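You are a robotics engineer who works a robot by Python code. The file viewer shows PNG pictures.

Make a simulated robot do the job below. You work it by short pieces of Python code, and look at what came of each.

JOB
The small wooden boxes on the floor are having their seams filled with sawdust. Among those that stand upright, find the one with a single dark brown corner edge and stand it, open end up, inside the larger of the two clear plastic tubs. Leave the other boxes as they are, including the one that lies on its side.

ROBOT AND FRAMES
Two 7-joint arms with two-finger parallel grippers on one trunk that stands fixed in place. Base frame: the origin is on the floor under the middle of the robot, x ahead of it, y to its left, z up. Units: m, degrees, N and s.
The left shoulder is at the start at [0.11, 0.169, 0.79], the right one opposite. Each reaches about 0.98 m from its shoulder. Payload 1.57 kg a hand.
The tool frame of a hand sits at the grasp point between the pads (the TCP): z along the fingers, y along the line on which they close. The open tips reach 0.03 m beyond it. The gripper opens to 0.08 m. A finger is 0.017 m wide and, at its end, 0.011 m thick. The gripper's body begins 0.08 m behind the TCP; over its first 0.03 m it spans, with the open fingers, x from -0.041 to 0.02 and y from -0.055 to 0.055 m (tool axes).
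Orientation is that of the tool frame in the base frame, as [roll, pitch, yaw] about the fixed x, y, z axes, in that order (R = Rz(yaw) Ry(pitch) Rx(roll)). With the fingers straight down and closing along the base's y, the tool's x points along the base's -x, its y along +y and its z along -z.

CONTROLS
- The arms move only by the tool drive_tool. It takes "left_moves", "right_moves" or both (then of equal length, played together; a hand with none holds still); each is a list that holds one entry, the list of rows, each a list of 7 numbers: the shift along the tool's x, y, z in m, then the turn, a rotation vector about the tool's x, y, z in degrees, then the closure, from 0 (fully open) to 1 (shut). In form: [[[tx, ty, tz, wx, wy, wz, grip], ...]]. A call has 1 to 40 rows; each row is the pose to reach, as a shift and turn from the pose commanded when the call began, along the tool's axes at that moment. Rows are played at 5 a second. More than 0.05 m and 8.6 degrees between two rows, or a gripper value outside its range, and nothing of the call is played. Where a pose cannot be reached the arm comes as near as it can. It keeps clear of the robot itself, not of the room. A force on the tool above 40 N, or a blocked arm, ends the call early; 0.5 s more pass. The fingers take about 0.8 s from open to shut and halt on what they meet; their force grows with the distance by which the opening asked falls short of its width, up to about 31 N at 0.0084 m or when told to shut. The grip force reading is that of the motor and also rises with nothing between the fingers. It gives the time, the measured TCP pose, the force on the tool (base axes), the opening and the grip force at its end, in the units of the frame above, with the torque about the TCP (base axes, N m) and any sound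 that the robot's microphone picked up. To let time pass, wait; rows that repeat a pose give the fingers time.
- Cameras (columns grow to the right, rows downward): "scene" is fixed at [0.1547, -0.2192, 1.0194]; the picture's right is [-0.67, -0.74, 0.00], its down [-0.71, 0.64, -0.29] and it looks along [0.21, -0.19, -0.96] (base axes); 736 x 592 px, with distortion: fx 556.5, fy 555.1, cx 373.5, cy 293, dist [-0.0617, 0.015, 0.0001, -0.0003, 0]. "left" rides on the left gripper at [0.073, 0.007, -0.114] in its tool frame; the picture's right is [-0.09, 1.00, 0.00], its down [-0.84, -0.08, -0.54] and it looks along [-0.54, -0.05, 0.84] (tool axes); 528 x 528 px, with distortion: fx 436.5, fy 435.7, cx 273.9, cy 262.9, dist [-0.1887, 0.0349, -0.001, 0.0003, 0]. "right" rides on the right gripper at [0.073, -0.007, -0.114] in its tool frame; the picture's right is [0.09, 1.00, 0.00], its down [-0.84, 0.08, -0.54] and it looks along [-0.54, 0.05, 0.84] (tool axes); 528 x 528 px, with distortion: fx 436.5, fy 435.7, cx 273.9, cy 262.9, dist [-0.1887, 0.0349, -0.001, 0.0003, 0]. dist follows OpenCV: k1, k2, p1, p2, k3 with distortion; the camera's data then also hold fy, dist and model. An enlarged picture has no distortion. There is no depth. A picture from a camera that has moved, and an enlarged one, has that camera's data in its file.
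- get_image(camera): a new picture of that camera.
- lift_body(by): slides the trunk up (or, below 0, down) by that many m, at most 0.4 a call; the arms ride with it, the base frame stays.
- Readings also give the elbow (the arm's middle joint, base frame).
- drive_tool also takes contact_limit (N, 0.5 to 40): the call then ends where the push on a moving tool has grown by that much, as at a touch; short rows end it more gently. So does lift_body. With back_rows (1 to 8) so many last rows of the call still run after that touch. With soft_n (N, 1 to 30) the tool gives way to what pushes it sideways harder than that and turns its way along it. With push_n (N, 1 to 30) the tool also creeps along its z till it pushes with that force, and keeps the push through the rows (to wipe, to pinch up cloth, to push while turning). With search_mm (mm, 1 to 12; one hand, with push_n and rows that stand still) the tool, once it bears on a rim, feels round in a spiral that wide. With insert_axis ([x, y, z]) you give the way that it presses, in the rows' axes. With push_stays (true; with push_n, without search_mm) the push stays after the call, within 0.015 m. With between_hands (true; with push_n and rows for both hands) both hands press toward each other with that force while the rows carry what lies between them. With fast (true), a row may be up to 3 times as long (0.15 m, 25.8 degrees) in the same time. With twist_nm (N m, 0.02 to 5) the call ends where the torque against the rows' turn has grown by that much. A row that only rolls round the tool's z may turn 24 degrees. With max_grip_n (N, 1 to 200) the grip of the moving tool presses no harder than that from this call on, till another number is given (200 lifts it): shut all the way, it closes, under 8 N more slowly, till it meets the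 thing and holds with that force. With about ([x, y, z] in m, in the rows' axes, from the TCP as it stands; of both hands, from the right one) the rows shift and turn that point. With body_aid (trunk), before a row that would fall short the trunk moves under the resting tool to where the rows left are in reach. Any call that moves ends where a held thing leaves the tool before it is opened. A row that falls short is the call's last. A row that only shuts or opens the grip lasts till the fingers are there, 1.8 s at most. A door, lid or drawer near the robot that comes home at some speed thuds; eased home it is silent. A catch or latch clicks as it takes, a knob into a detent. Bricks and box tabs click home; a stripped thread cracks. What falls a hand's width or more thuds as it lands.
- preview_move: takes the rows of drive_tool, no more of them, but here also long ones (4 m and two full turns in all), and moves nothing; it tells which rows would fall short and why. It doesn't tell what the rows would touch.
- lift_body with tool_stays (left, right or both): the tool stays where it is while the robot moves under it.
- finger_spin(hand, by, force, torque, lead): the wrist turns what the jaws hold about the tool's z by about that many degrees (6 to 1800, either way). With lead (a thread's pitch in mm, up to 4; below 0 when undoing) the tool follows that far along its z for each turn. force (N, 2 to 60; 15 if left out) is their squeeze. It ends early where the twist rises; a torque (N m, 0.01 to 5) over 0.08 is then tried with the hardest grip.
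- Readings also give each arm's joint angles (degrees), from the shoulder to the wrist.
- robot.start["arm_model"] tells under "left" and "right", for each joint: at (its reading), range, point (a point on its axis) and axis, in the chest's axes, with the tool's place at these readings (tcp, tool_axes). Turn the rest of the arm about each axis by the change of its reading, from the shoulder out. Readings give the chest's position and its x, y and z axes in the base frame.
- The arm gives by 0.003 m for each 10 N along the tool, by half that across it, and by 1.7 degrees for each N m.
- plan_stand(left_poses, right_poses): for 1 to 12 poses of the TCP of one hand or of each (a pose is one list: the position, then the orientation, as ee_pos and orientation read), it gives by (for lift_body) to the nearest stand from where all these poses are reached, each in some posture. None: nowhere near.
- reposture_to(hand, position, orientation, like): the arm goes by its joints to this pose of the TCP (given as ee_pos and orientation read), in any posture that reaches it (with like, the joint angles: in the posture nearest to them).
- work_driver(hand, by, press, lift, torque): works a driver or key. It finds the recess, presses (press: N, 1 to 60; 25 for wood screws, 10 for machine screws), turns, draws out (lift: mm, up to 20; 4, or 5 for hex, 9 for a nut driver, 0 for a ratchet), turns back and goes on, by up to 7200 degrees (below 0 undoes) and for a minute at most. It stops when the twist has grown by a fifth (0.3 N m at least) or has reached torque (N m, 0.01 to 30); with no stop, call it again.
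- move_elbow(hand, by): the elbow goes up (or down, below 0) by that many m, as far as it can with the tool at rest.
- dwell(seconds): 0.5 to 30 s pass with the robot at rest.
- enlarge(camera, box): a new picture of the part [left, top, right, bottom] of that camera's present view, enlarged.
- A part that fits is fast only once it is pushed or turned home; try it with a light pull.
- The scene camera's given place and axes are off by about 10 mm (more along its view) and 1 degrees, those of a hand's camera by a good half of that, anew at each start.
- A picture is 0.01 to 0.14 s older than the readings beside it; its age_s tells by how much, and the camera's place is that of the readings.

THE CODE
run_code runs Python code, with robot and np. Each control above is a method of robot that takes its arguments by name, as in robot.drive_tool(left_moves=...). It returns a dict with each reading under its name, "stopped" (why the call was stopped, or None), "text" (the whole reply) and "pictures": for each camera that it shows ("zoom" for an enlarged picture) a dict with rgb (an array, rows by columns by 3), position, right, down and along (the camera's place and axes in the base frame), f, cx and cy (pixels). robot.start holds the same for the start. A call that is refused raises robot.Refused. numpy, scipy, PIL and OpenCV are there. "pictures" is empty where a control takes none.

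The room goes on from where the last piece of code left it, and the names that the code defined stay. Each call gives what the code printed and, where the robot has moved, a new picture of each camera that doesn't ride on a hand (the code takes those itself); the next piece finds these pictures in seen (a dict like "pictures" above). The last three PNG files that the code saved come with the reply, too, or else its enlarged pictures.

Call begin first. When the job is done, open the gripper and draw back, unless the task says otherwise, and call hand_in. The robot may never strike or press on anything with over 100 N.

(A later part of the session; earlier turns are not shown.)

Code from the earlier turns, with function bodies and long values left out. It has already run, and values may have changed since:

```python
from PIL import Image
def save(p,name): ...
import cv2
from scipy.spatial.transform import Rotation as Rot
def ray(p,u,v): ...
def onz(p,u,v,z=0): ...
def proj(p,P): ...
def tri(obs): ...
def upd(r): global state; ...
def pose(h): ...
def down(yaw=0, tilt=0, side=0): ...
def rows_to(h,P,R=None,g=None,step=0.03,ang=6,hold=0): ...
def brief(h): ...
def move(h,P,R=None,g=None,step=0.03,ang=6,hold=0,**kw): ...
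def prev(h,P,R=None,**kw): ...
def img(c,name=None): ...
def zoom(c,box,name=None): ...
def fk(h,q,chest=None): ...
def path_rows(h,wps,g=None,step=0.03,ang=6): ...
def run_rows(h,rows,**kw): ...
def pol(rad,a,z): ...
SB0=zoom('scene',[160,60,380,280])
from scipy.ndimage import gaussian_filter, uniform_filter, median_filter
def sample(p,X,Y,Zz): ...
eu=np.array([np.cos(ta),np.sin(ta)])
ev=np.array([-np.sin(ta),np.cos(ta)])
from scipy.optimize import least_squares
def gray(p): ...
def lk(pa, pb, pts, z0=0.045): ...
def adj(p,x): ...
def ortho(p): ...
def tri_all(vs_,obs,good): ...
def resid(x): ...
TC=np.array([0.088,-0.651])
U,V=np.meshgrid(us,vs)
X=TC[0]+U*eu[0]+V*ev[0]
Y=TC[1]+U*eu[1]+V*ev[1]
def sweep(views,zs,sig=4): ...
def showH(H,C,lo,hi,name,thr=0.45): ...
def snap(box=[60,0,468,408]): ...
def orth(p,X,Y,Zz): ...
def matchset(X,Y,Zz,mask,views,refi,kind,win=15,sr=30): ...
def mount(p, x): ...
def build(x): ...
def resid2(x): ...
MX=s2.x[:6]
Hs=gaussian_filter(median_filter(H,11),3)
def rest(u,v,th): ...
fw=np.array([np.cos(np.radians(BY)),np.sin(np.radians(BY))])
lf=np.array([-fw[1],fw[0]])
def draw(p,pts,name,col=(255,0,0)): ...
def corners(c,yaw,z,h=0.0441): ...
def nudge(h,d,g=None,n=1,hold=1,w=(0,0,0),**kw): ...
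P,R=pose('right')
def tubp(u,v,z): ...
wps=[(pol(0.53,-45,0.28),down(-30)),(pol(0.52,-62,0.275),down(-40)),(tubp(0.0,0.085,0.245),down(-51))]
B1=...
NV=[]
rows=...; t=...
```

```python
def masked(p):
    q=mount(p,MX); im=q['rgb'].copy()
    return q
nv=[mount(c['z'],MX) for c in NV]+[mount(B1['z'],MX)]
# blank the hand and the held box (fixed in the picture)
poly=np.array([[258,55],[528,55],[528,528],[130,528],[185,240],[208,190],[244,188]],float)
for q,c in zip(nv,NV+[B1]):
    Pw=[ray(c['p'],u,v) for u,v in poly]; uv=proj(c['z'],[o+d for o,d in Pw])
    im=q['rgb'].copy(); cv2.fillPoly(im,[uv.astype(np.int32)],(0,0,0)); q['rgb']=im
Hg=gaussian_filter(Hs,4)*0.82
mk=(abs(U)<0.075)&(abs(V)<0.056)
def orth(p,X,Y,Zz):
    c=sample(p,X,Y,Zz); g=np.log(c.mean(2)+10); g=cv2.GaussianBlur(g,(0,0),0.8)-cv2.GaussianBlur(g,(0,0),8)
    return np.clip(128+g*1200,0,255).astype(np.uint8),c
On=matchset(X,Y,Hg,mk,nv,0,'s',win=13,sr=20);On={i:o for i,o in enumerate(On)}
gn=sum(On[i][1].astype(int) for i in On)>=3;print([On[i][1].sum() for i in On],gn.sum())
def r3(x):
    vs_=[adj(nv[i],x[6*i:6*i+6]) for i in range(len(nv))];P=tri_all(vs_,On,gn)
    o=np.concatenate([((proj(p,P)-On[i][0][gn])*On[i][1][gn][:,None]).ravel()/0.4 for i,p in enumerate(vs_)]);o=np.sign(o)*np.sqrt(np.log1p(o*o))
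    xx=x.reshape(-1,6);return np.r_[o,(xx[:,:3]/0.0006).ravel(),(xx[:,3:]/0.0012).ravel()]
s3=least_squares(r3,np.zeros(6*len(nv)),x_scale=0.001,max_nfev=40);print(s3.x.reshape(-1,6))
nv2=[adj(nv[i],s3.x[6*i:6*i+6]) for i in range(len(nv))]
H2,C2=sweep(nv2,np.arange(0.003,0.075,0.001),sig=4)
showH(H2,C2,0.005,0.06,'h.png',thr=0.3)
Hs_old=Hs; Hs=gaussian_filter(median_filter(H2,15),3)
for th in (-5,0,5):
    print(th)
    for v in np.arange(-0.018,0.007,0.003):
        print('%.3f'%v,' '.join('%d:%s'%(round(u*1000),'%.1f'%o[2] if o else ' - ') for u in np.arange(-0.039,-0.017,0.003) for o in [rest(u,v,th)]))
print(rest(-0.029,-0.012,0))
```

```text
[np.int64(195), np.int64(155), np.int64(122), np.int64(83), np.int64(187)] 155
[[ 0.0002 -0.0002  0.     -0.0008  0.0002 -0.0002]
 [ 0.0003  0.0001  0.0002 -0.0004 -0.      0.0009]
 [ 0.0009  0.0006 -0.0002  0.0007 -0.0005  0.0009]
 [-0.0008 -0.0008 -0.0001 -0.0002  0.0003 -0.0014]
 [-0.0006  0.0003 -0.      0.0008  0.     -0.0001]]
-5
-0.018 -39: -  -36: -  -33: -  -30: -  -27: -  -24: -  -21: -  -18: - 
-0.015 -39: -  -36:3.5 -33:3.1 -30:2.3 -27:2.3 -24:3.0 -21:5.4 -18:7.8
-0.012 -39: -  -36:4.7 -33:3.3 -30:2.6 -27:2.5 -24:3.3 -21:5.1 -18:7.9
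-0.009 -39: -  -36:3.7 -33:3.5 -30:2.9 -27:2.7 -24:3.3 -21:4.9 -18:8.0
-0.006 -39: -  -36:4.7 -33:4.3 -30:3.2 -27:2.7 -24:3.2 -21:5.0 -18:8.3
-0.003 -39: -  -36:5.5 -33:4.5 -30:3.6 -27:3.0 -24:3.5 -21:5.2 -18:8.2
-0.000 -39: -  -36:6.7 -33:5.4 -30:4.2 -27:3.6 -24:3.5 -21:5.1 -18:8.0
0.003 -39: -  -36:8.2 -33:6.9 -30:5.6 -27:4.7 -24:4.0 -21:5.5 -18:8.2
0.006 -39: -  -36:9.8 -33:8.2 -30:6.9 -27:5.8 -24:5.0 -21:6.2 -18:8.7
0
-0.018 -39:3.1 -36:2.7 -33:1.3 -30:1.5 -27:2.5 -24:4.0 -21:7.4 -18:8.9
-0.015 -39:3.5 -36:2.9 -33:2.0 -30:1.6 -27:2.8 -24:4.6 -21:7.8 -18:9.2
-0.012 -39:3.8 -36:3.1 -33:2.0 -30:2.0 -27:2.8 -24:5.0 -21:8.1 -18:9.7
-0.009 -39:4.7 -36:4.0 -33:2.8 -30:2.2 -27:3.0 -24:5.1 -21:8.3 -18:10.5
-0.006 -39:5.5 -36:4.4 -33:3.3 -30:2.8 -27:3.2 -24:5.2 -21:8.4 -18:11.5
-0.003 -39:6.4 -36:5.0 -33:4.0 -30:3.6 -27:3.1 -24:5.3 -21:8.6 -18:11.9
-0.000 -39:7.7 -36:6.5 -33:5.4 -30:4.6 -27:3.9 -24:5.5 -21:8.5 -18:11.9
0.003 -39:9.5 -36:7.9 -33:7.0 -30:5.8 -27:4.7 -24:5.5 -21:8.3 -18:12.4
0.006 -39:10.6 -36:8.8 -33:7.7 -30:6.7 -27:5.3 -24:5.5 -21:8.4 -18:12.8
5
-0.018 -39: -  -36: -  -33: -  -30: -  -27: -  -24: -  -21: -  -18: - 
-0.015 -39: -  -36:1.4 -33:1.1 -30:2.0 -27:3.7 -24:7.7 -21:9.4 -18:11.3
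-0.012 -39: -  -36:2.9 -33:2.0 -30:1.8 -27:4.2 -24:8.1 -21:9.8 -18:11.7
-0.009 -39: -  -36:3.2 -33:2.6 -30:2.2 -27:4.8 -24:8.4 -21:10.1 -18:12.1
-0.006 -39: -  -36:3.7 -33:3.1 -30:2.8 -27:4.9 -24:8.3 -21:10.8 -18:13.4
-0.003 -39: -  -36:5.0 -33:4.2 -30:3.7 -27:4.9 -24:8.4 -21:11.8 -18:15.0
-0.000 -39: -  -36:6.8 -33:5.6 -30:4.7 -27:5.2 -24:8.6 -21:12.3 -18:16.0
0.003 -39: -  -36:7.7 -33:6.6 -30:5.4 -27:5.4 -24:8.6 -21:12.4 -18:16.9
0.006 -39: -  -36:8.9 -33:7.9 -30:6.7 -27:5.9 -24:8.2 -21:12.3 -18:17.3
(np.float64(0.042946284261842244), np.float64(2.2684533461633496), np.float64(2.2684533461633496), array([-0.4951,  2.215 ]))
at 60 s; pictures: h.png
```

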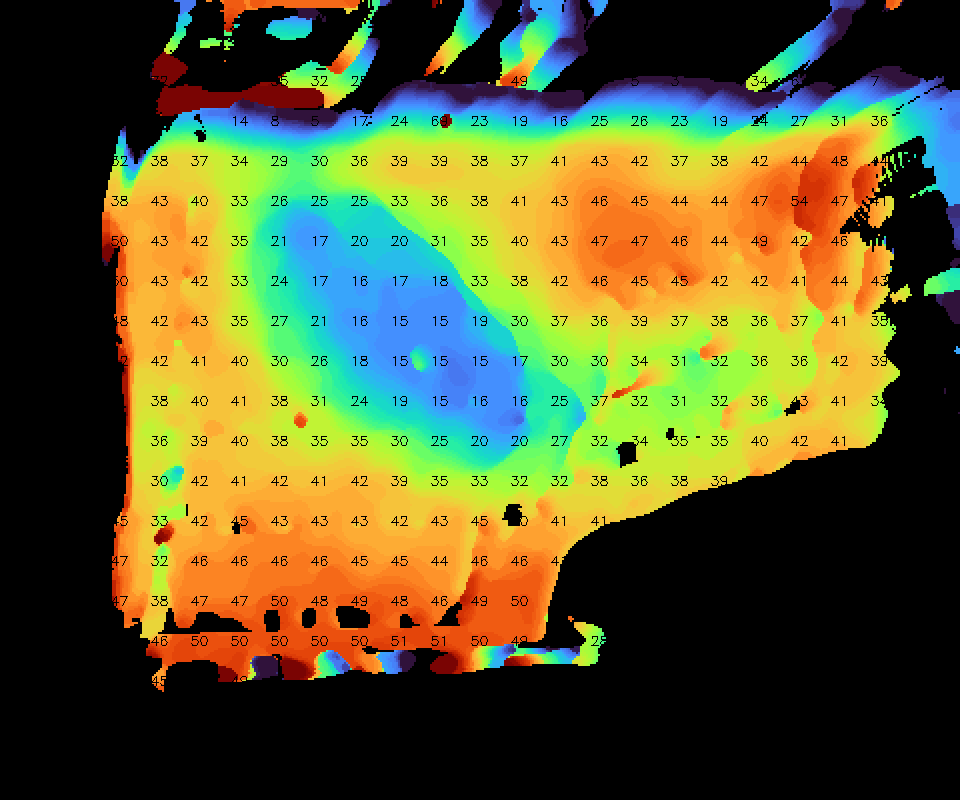

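```python
def uvz():
    P,R=pose('right');d=P[:2]-TC;return np.array([d@eu,d@ev,P[2]])
TU,TVv=-0.031,-0.0492
move('right',tubp(TU,TVv,0.215),down(-51),step=0.012,hold=2)
print(uvz())
e=tubp(TU,TVv,0.205)-pose('right')[0]
nudge('right',e,n=2,hold=2);print(uvz())
D1=snap([100,0,528,300])
P,R=pose('right');bc=P[:2]+0.0402*ev
draw(mount(D1['p'],MX),np.vstack([corners(bc,-51,0.042),corners(bc,-51,P[2]-0.111)]),'d1.png')
zoom('scene',[490,220,650,380],'sz.png')
```

```text
t=61.9 pos=[0.0286, -0.658, 0.2171] ori=[179.9, -0.1, 129.1] F=[1.2, -1.2, -1.5] T=[-0.03, 0.04, 0.01] gap=0.0077 gf=25.7 q=[61.6, 11.6, 30.8, 14.5, 48.9, -35.4, -39.8] elbow=[0.0296, -0.4649, 0.4682] stopped=None
    ["right joints allow a turn about the tool's z of: [210.0, -130.0]"]
[-0.0319 -0.0506  0.2171]
t=62.8 pos=[0.0291, -0.6592, 0.2052] ori=[179.9, -0.1, 129.2] F=[0.0, 0.6, -0.7] T=[-0.05, 0.06, -0.02] gap=0.0077 gf=26.0 q=[60.9, 11.7, 30.2, 13.9, 47.3, -34.7, -40.6] elbow=[0.0326, -0.461, 0.4612] stopped=None
    ["right joints allow a turn about the tool's z of: [220.0, -130.0]"]
[-0.0307 -0.0509  0.2052]
at 63 s; pictures: scene, d1.png, sz.png
```

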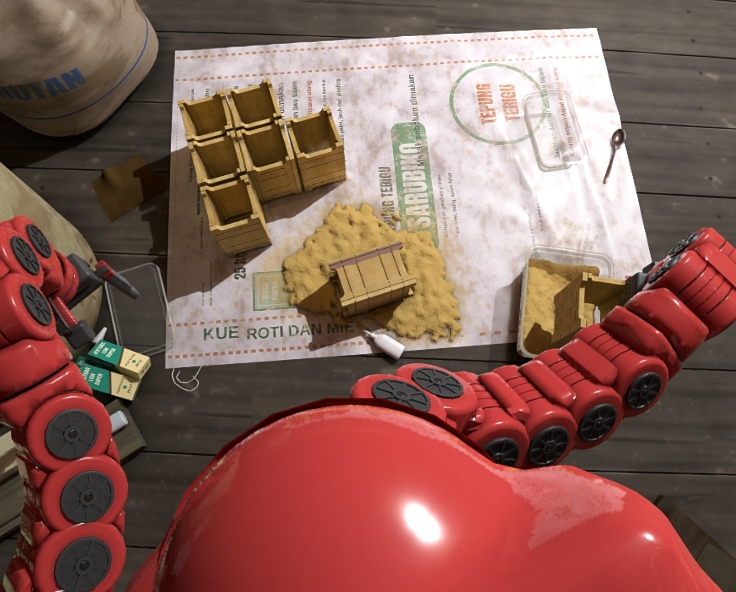

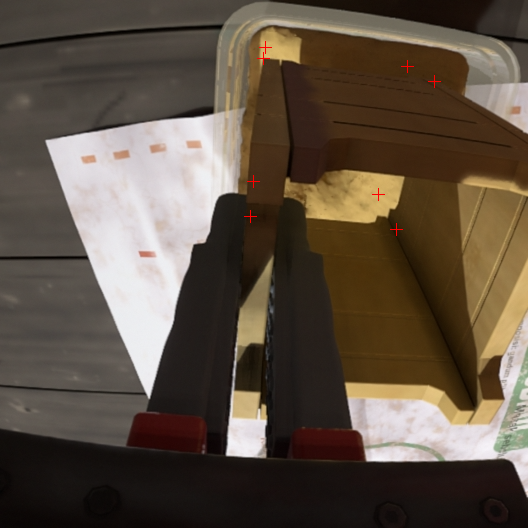

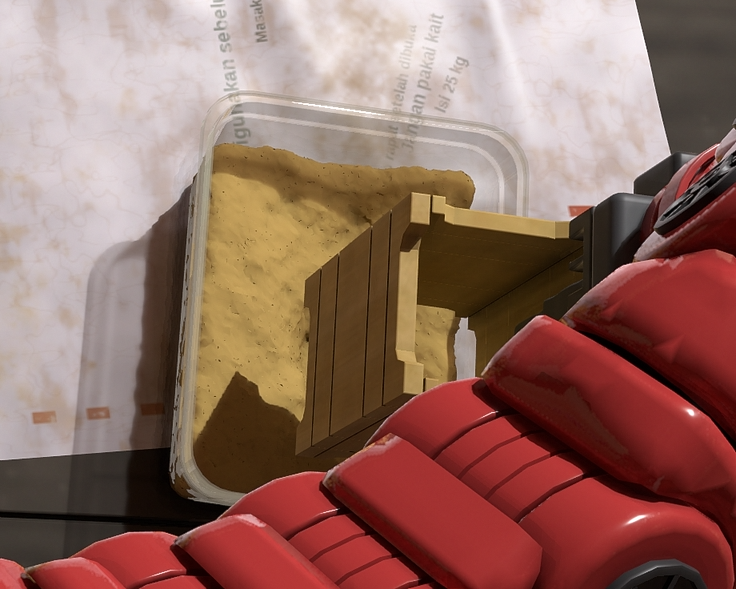

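```python
def fm(t=1.0):
    r=upd(robot.dwell(seconds=t)); print('   uvz',uvz(),'Fmean',r['right_wrist_force'],'T',r['right_ft_torque'],r['right_orientation']); return r
fm()
e=tubp(TU,TVv,0.163)-pose('right')[0]
nudge('right',e,n=8,hold=1,contact_limit=3);fm()
for k in range(6):
    r=nudge('right',[0,0,-0.003],n=1,hold=1,contact_limit=4);r=fm()
    if r['right_wrist_force'][2]>1.0:break
D2=snap([180,0,480,240]);save(D2['p'],'d2.png');save(D2['z'],'d2z.png')
zoom('scene',[490,220,650,380],'sz.png')
```

```text
uvz [-0.0308 -0.051   0.2052] Fmean [0.2, 0.1, -2.6] T [-0.02, 0.03, 0.02] [179.9, -0.1, 129.1]
t=65.9 pos=[0.0328, -0.6589, 0.1635] ori=[179.9, -0.1, 129.2] F=[0.1, 0.7, -1.8] T=[-0.08, 0.09, -0.01] gap=0.0077 gf=25.7 q=[59.3, 11.9, 28.0, 11.5, 42.8, -32.0, -43.9] elbow=[0.0463, -0.4639, 0.4397] stopped=None
    ["right joints allow a turn about the tool's z of: [240.0, -130.0]"]
   uvz [-0.0286 -0.0479  0.1637] Fmean [0.3, -1.1, -1.9] T [-0.03, 0.04, 0.0] [179.9, -0.1, 129.2]
t=67.8 pos=[0.0319, -0.6574, 0.1587] ori=[179.9, -0.1, 129.1] F=[-0.7, 1.1, -1.5] T=[-0.03, 0.01, 0.02] gap=0.0077 gf=25.6 q=[59.3, 11.9, 27.7, 11.2, 42.3, -31.6, -44.4] elbow=[0.047, -0.4684, 0.4399] stopped=None
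    ["right joints allow a turn about the tool's z of: [240.0, -130.0]"]
   uvz [-0.0301 -0.0475  0.1587] Fmean [0.3, 0.3, -1.1] T [-0.07, 0.04, -0.02] [179.9, -0.1, 129.1]
t=69.7 pos=[0.0329, -0.6578, 0.156] ori=[179.9, -0.1, 129.1] F=[-0.9, -0.9, -2.5] T=[-0.04, 0.08, -0.03] gap=0.0077 gf=25.3 q=[59.2, 12.0, 27.6, 11.0, 41.9, -31.5, -44.7] elbow=[0.0509, -0.4649, 0.4404] stopped=None
    ["right joints allow a turn about the tool's z of: [240.0, -130.0]"]
   uvz [-0.0294 -0.0471  0.156 ] Fmean [0.3, 0.1, -2.7] T [-0.05, 0.03, -0.02] [179.9, -0.1, 129.1]
t=72.0 pos=[0.0326, -0.6574, 0.1529] ori=[179.8, -0.1, 129.1] F=[0.6, 0.6, -1.2] T=[-0.04, 0.08, 0.0] gap=0.0077 gf=26.0 q=[59.2, 11.9, 27.5, 11.0, 42.0, -31.3, -44.6] elbow=[0.0503, -0.4664, 0.4387] stopped=None
    ["right joints allow a turn about the tool's z of: [240.0, -130.0]"]
   uvz [-0.0297 -0.0471  0.153 ] Fmean [0.1, 0.2, -2.1] T [-0.08, 0.03, -0.03] [179.9, -0.1, 129.1]
t=74.4 pos=[0.0322, -0.6584, 0.1498] ori=[179.9, -0.1, 129.2] F=[-0.2, 0.0, -1.7] T=[-0.04, 0.06, 0.01] gap=0.0077 gf=25.9 q=[59.1, 12.0, 27.3, 10.7, 41.4, -31.1, -45.1] elbow=[0.0481, -0.4661, 0.4352] stopped=None
    ["right joints allow a turn about the tool's z of: [240.0, -130.0]"]
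   uvz [-0.0294 -0.048   0.1495] Fmean [0.4, -0.3, -1.8] T [-0.04, 0.05, 0.0] [179.9, -0.1, 129.1]
t=76.7 pos=[0.032, -0.6583, 0.1478] ori=[179.9, -0.1, 129.2] F=[0.3, 0.7, -1.4] T=[-0.03, 0.08, -0.05] gap=0.0077 gf=26.0 q=[59.1, 12.0, 27.2, 10.6, 41.3, -30.9, -45.3] elbow=[0.0512, -0.4622, 0.4346] stopped=None
    ["right joints allow a turn about the tool's z of: [240.0, -130.0]"]
   uvz [-0.0295 -0.048   0.1477] Fmean [-0.1, -0.2, -2.7] T [-0.05, 0.07, -0.01] [179.9, -0.1, 129.1]
t=78.8 pos=[0.0317, -0.6583, 0.1447] ori=[179.9, -0.1, 129.2] F=[0.1, 0.6, -1.0] T=[-0.03, 0.05, -0.01] gap=0.0077 gf=25.3 q=[59.0, 12.3, 26.9, 10.2, 40.5, -30.6, -45.9] elbow=[0.0503, -0.467, 0.4366] stopped=None
    ["right joints allow a turn about the tool's z of: [240.0, -120.0]"]
   uvz [-0.03   -0.0483  0.1445] Fmean [-0.1, 0.4, -1.8] T [-0.06, 0.07, -0.02] [179.9, -0.1, 129.1]
at 80 s; pictures: scene, d2.png, d2z.png, sz.png
```

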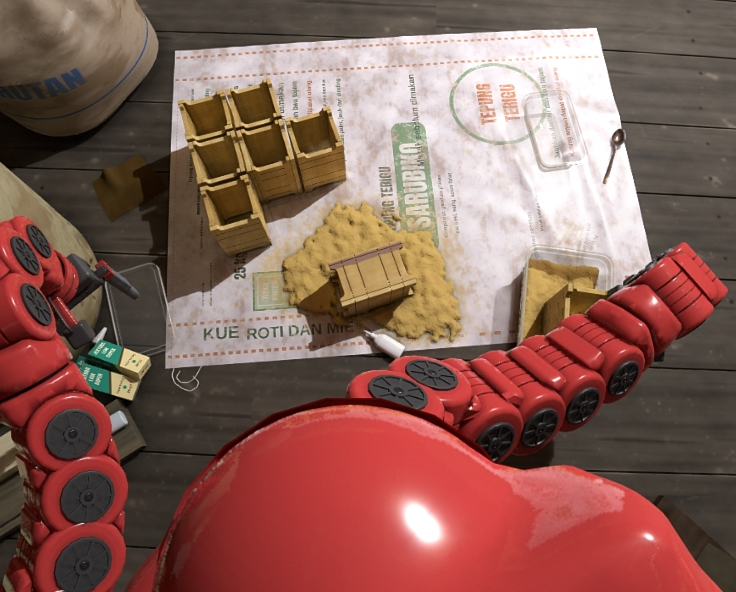

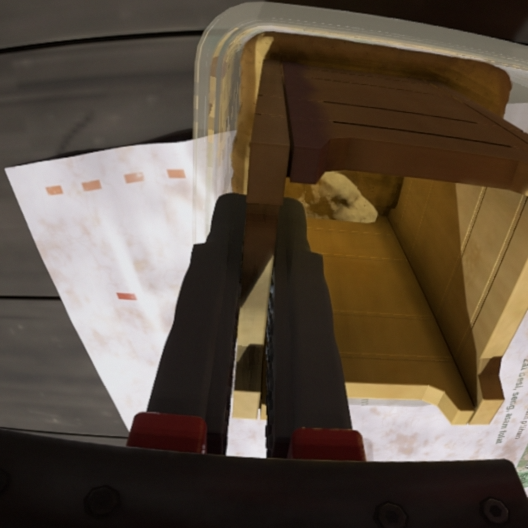

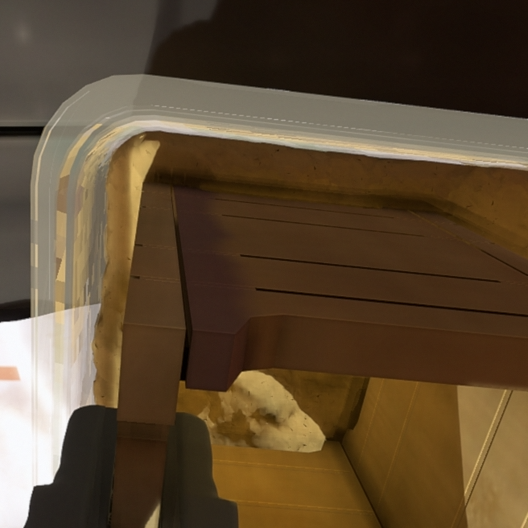

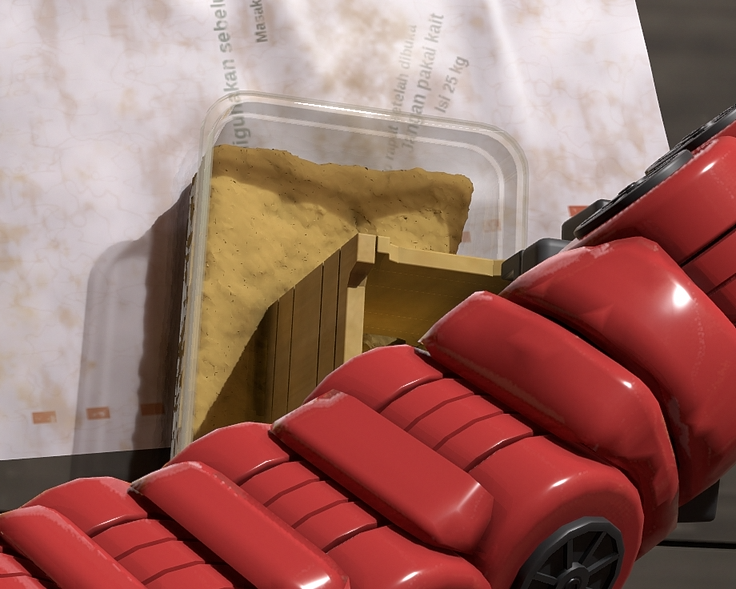

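```python
import io,contextlib
for k in range(11):
    with contextlib.redirect_stdout(io.StringIO()):
        r0=nudge('right',[0,0,-0.003],n=1,hold=1,contact_limit=4)
    r=fm(1.0)
    if r0['stopped']: print(r0['stopped'])
    if r['right_wrist_force'][2]>0.8 or r0['stopped'] or pose('right')[0][2]<0.114:break
D3=snap([180,0,480,240]);save(D3['p'],'d2.png');save(D3['z'],'d2z.png')
zoom('scene',[490,220,650,380],'sz.png')
```

```text
uvz [-0.0299 -0.0481  0.1415] Fmean [0.4, 0.0, -1.3] T [-0.03, 0.06, 0.0] [179.9, -0.1, 129.1]
   uvz [-0.0289 -0.0479  0.1378] Fmean [-0.1, 0.2, -1.0] T [0.02, 0.01, -0.01] [179.8, -0.1, 129.1]
   uvz [-0.0286 -0.048   0.1364] Fmean [-0.6, 0.3, -1.1] T [0.0, 0.02, 0.02] [179.9, 0.0, 129.2]
   uvz [-0.0303 -0.0475  0.1341] Fmean [0.4, 0.0, -0.8] T [-0.03, 0.0, -0.01] [179.9, 0.0, 129.2]
   uvz [-0.0302 -0.0471  0.1286] Fmean [-0.2, 0.3, -0.7] T [0.0, -0.02, -0.01] [179.8, 0.0, 129.2]
   uvz [-0.0303 -0.049   0.1267] Fmean [0.4, 0.3, -0.7] T [-0.01, -0.02, 0.0] [179.8, 0.0, 129.2]
   uvz [-0.0304 -0.0477  0.123 ] Fmean [-0.2, -1.3, 0.0] T [0.03, 0.0, 0.01] [179.8, 0.0, 129.3]
   uvz [-0.0294 -0.0482  0.1193] Fmean [-0.1, -0.1, 1.1] T [0.05, -0.02, 0.04] [179.8, 0.0, 129.3]
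at 102 s; pictures: scene, d2.png, d2z.png, sz.png
```

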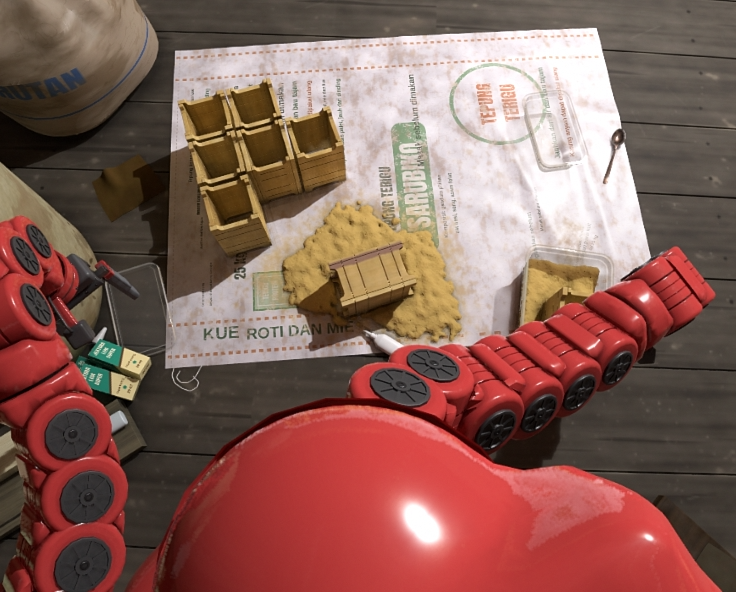

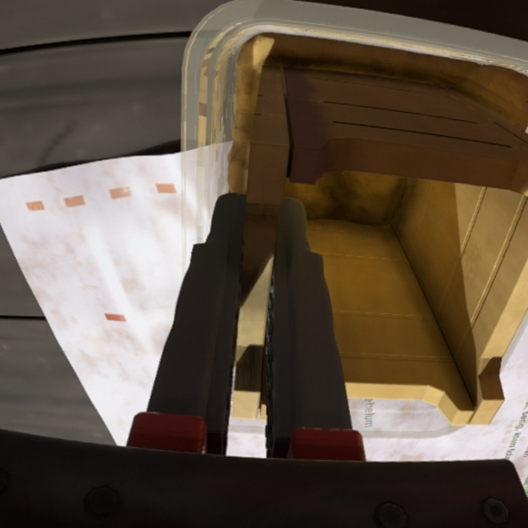

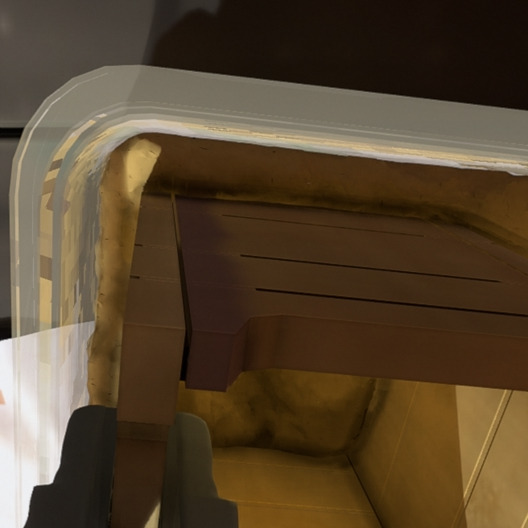

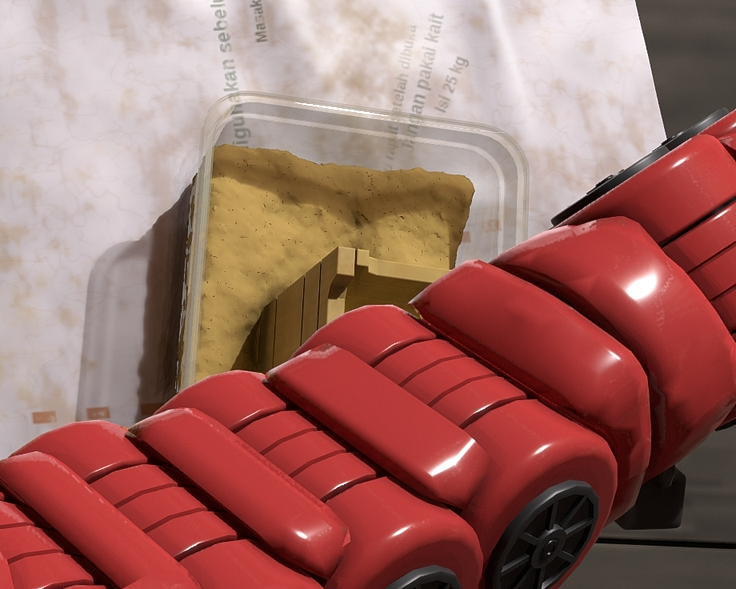

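```python
fm(1.5)
nudge('right',[0,0,0],g=0.76,hold=4)
fm(1.5)
D4=snap([180,0,480,240]);save(D4['p'],'d4.png')
```

```text
uvz [-0.0294 -0.0482  0.1193] Fmean [-0.4, -0.2, 0.7] T [0.03, -0.03, -0.02] [179.8, 0.0, 129.3]
t=109.9 pos=[0.0321, -0.6587, 0.119] ori=[179.8, -0.1, 129.3] F=[-0.3, 0.6, -0.3] T=[0.01, 0.03, 0.01] gap=0.0188 gf=0.0 q=[59.3, 13.6, 24.8, 7.7, 35.6, -28.4, -49.7] elbow=[0.0654, -0.4763, 0.4288] stopped=None
    ["right joints allow a turn about the tool's z of: [230.0, -120.0]"]
   uvz [-0.0293 -0.0482  0.1189] Fmean [-0.4, 0.1, -0.1] T [-0.01, -0.01, -0.02] [179.8, -0.1, 129.3]
at 113 s; pictures: scene, d4.png
```

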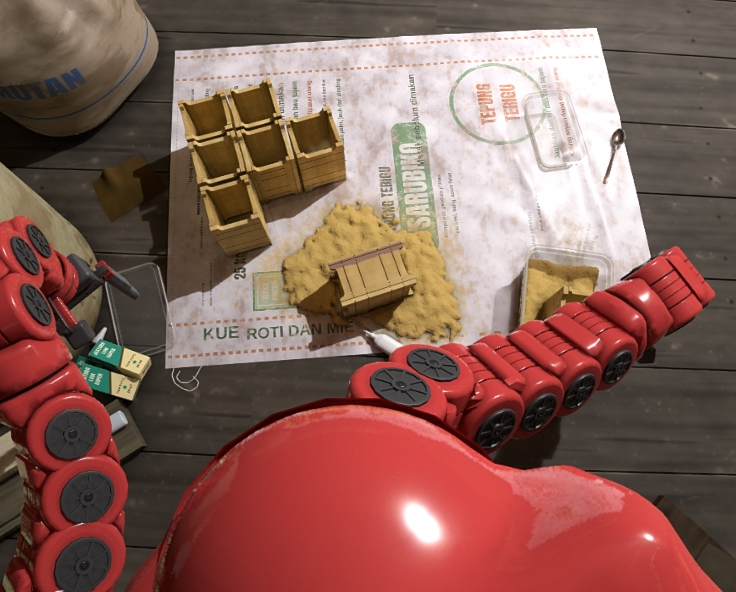

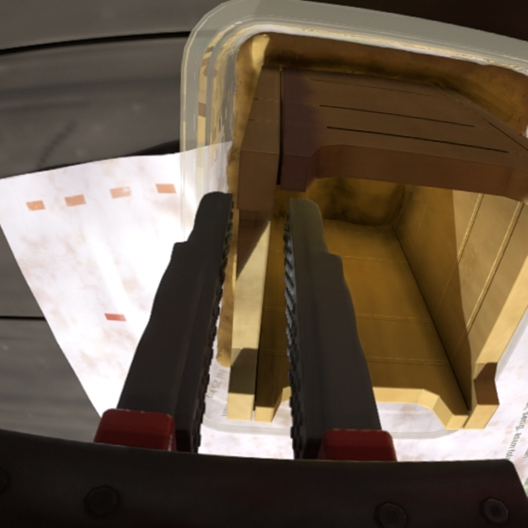

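```python
nudge('right',np.r_[-0.001*ev,0.015],n=3,hold=0,contact_limit=3)
nudge('right',[0,0,0],g=0.55,hold=2)
nudge('right',[0,0,0.085],n=8,hold=1,contact_limit=3)
move('right',tubp(-0.05,-0.01,0.245),down(-51),g=0.0,step=0.015,hold=2)
robot.dwell(seconds=3)
E1=snap([130,0,430,300]);save(E1['p'],'e1.png');save(E1['z'],'e1z.png')
```

```text
t=118.3 pos=[0.032, -0.6603, 0.1342] ori=[179.8, -0.1, 129.3] F=[0.6, 0.9, 0.0] T=[0.0, -0.02, 0.01] gap=0.0188 gf=0.0 q=[58.8, 12.9, 26.2, 9.0, 38.3, -29.7, -47.8] elbow=[0.0613, -0.4729, 0.4342] stopped=None
    ["right joints allow a turn about the tool's z of: [230.0, -120.0]"]
t=119.7 pos=[0.0319, -0.6601, 0.1337] ori=[179.7, 0.2, 129.3] F=[-0.3, -0.3, 0.4] T=[-0.01, 0.01, 0.02] gap=0.0358 gf=0.0 q=[59.0, 12.8, 26.2, 9.2, 39.0, -29.7, -47.8] elbow=[0.0576, -0.4703, 0.4304] stopped=None
    ["right joints allow a turn about the tool's z of: [230.0, -120.0]"]
t=123.8 pos=[0.03, -0.6582, 0.2173] ori=[179.8, 0.1, 129.2] F=[-0.7, -0.1, -0.7] T=[0.02, 0.0, 0.03] gap=0.0358 gf=0.0 q=[60.9, 11.6, 31.2, 14.4, 49.6, -35.3, -39.6] elbow=[0.029, -0.4605, 0.4687] stopped=None
    ["right joints allow a turn about the tool's z of: [210.0, -130.0]"]
t=125.4 pos=[0.0519, -0.6182, 0.2475] ori=[-179.9, 0.0, 128.7] F=[0.3, 0.1, 0.3] T=[0.05, -0.02, -0.03] gap=0.0792 gf=0.0 q=[70.8, 9.2, 32.7, 21.7, 63.9, -38.7, -22.8] elbow=[0.0002, -0.4287, 0.4727] stopped=None
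    ["right joints allow a turn about the tool's z of: [190.0, -140.0]"]
at 130 s; pictures: scene, e1.png, e1z.png
```

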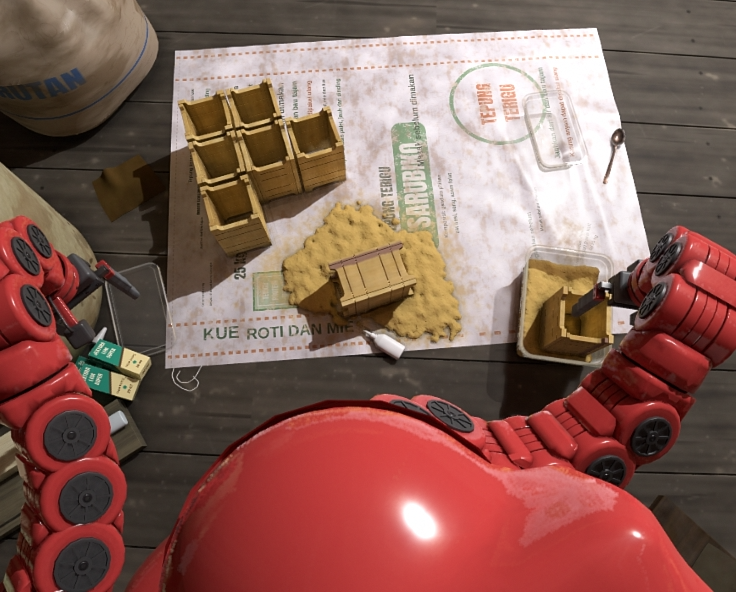

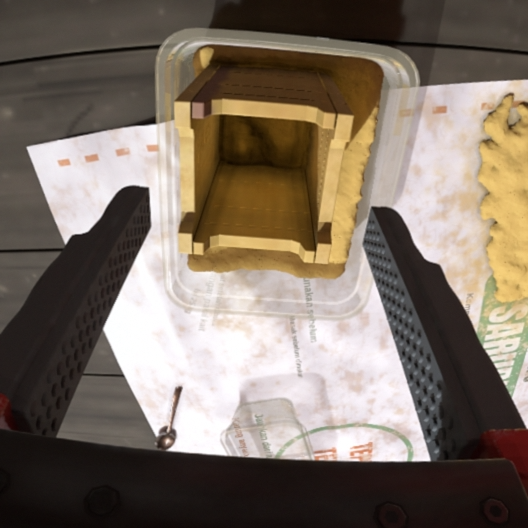

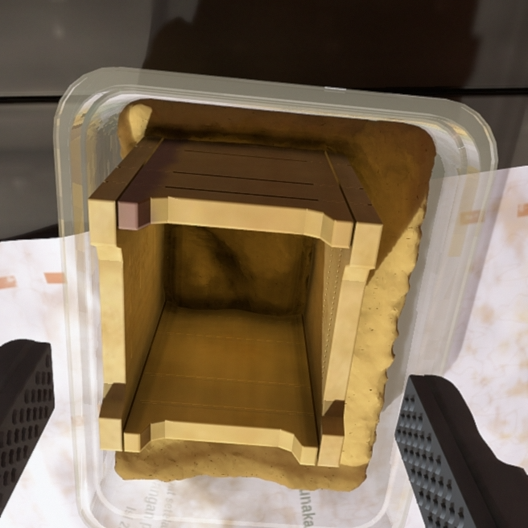

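```python
a=mount(E1['z'],MX);uv=np.array([(89,199),(383,223),(339,466),(100,448)],float)
loc=corners(np.zeros(2),0,0.0)
def rp(x): return (proj(a,Rot.from_euler('xyz',x[3:],degrees=True).apply(loc)+x[:3])-uv).ravel()
s=least_squares(rp,np.r_[tubp(-0.03,-0.009,0.146),0,0,-51]);print('top centre, roll, pitch, yaw',s.x,np.abs(s.fun).max())
wps=[(pol(0.50,-85,0.27),down(-51)),(pol(0.54,-67,0.29),down(-40)),(pol(0.53,-55,0.29),down(-25))]
rows=path_rows('right',wps);t=robot.preview_move(right_moves=[rows])['text'];print(t)
if 'every row' in t: run_rows('right',rows)
za=zoom('scene',[490,220,650,380]);robot.dwell(seconds=10);zb=zoom('scene',[490,220,650,380],'sz.png')
print('change over 10 s',np.abs(za['rgb'].astype(int)-zb['rgb']).mean())
sb=zoom('scene',[160,60,380,280]);Image.fromarray(np.hstack([SB0['rgb'],sb['rgb']])).save('cmp.png')
```

```text
top centre, roll, pitch, yaw [  0.0625  -0.6344   0.1476   0.5757   0.9248 -50.4413] 0.8034206127244374
every row is in reach
t=138.4 pos=[0.4114, -0.602, 0.2912] ori=[-179.8, 0.0, 155.0] F=[-0.2, 0.4, -0.2] T=[0.01, 0.03, -0.01] gap=0.0792 gf=0.0 q=[19.8, 16.5, 29.1, 14.1, 38.0, -38.7, -26.5] elbow=[0.287, -0.4536, 0.5138] stopped=None
    ["right joints allow a turn about the tool's z of: [210.0, -140.0]"]
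change over 10 s 1.2150206995398736
at 151 s; pictures: scene, sz.png, cmp.png
```

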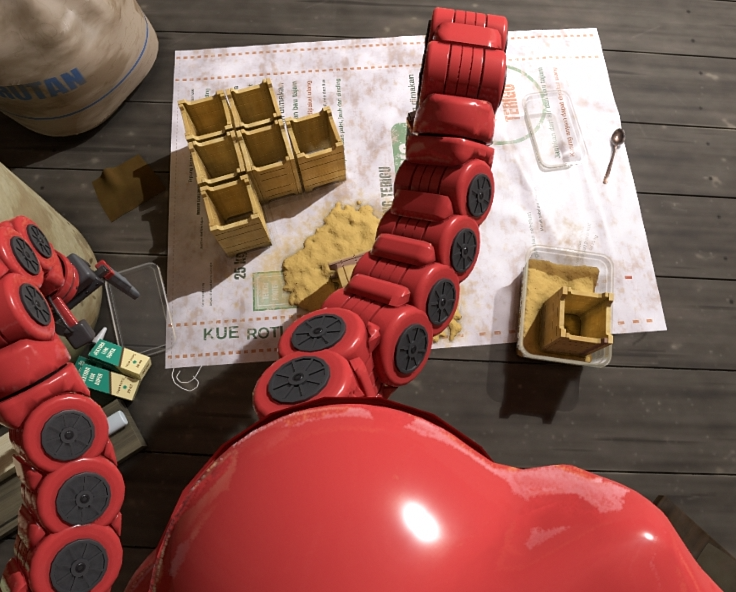

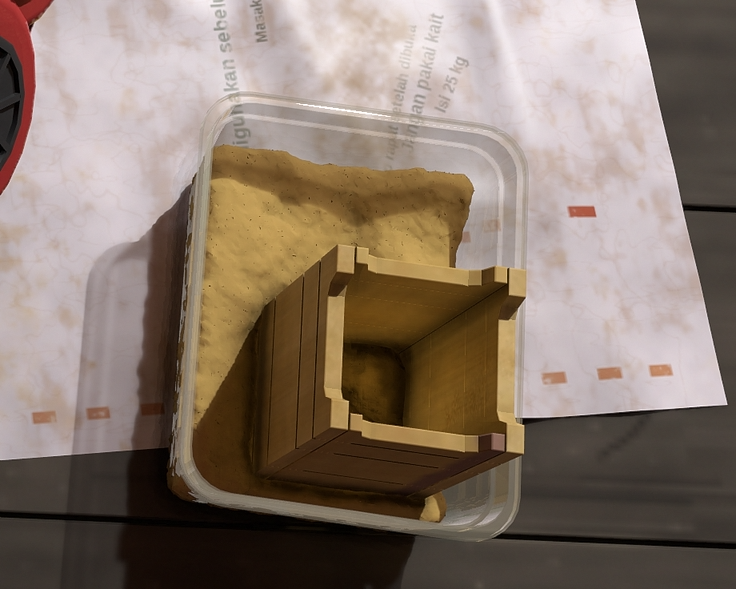

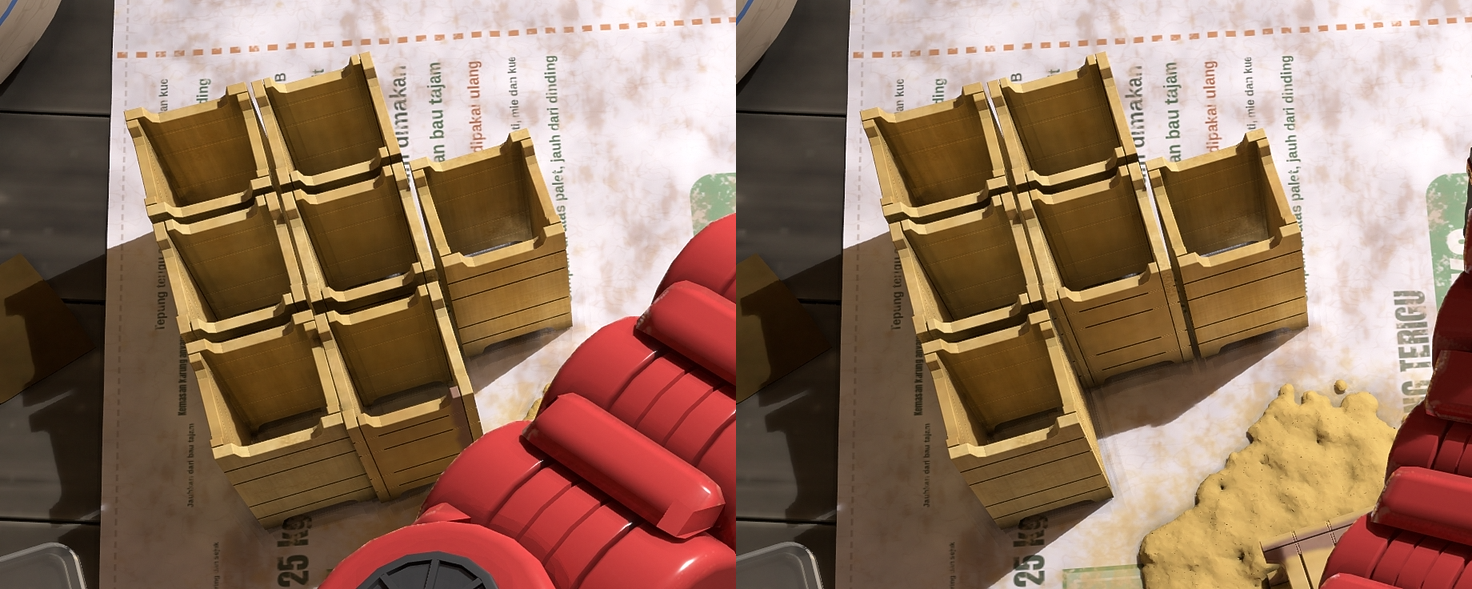

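Request:
hand_in()

```text
Handed in.
```

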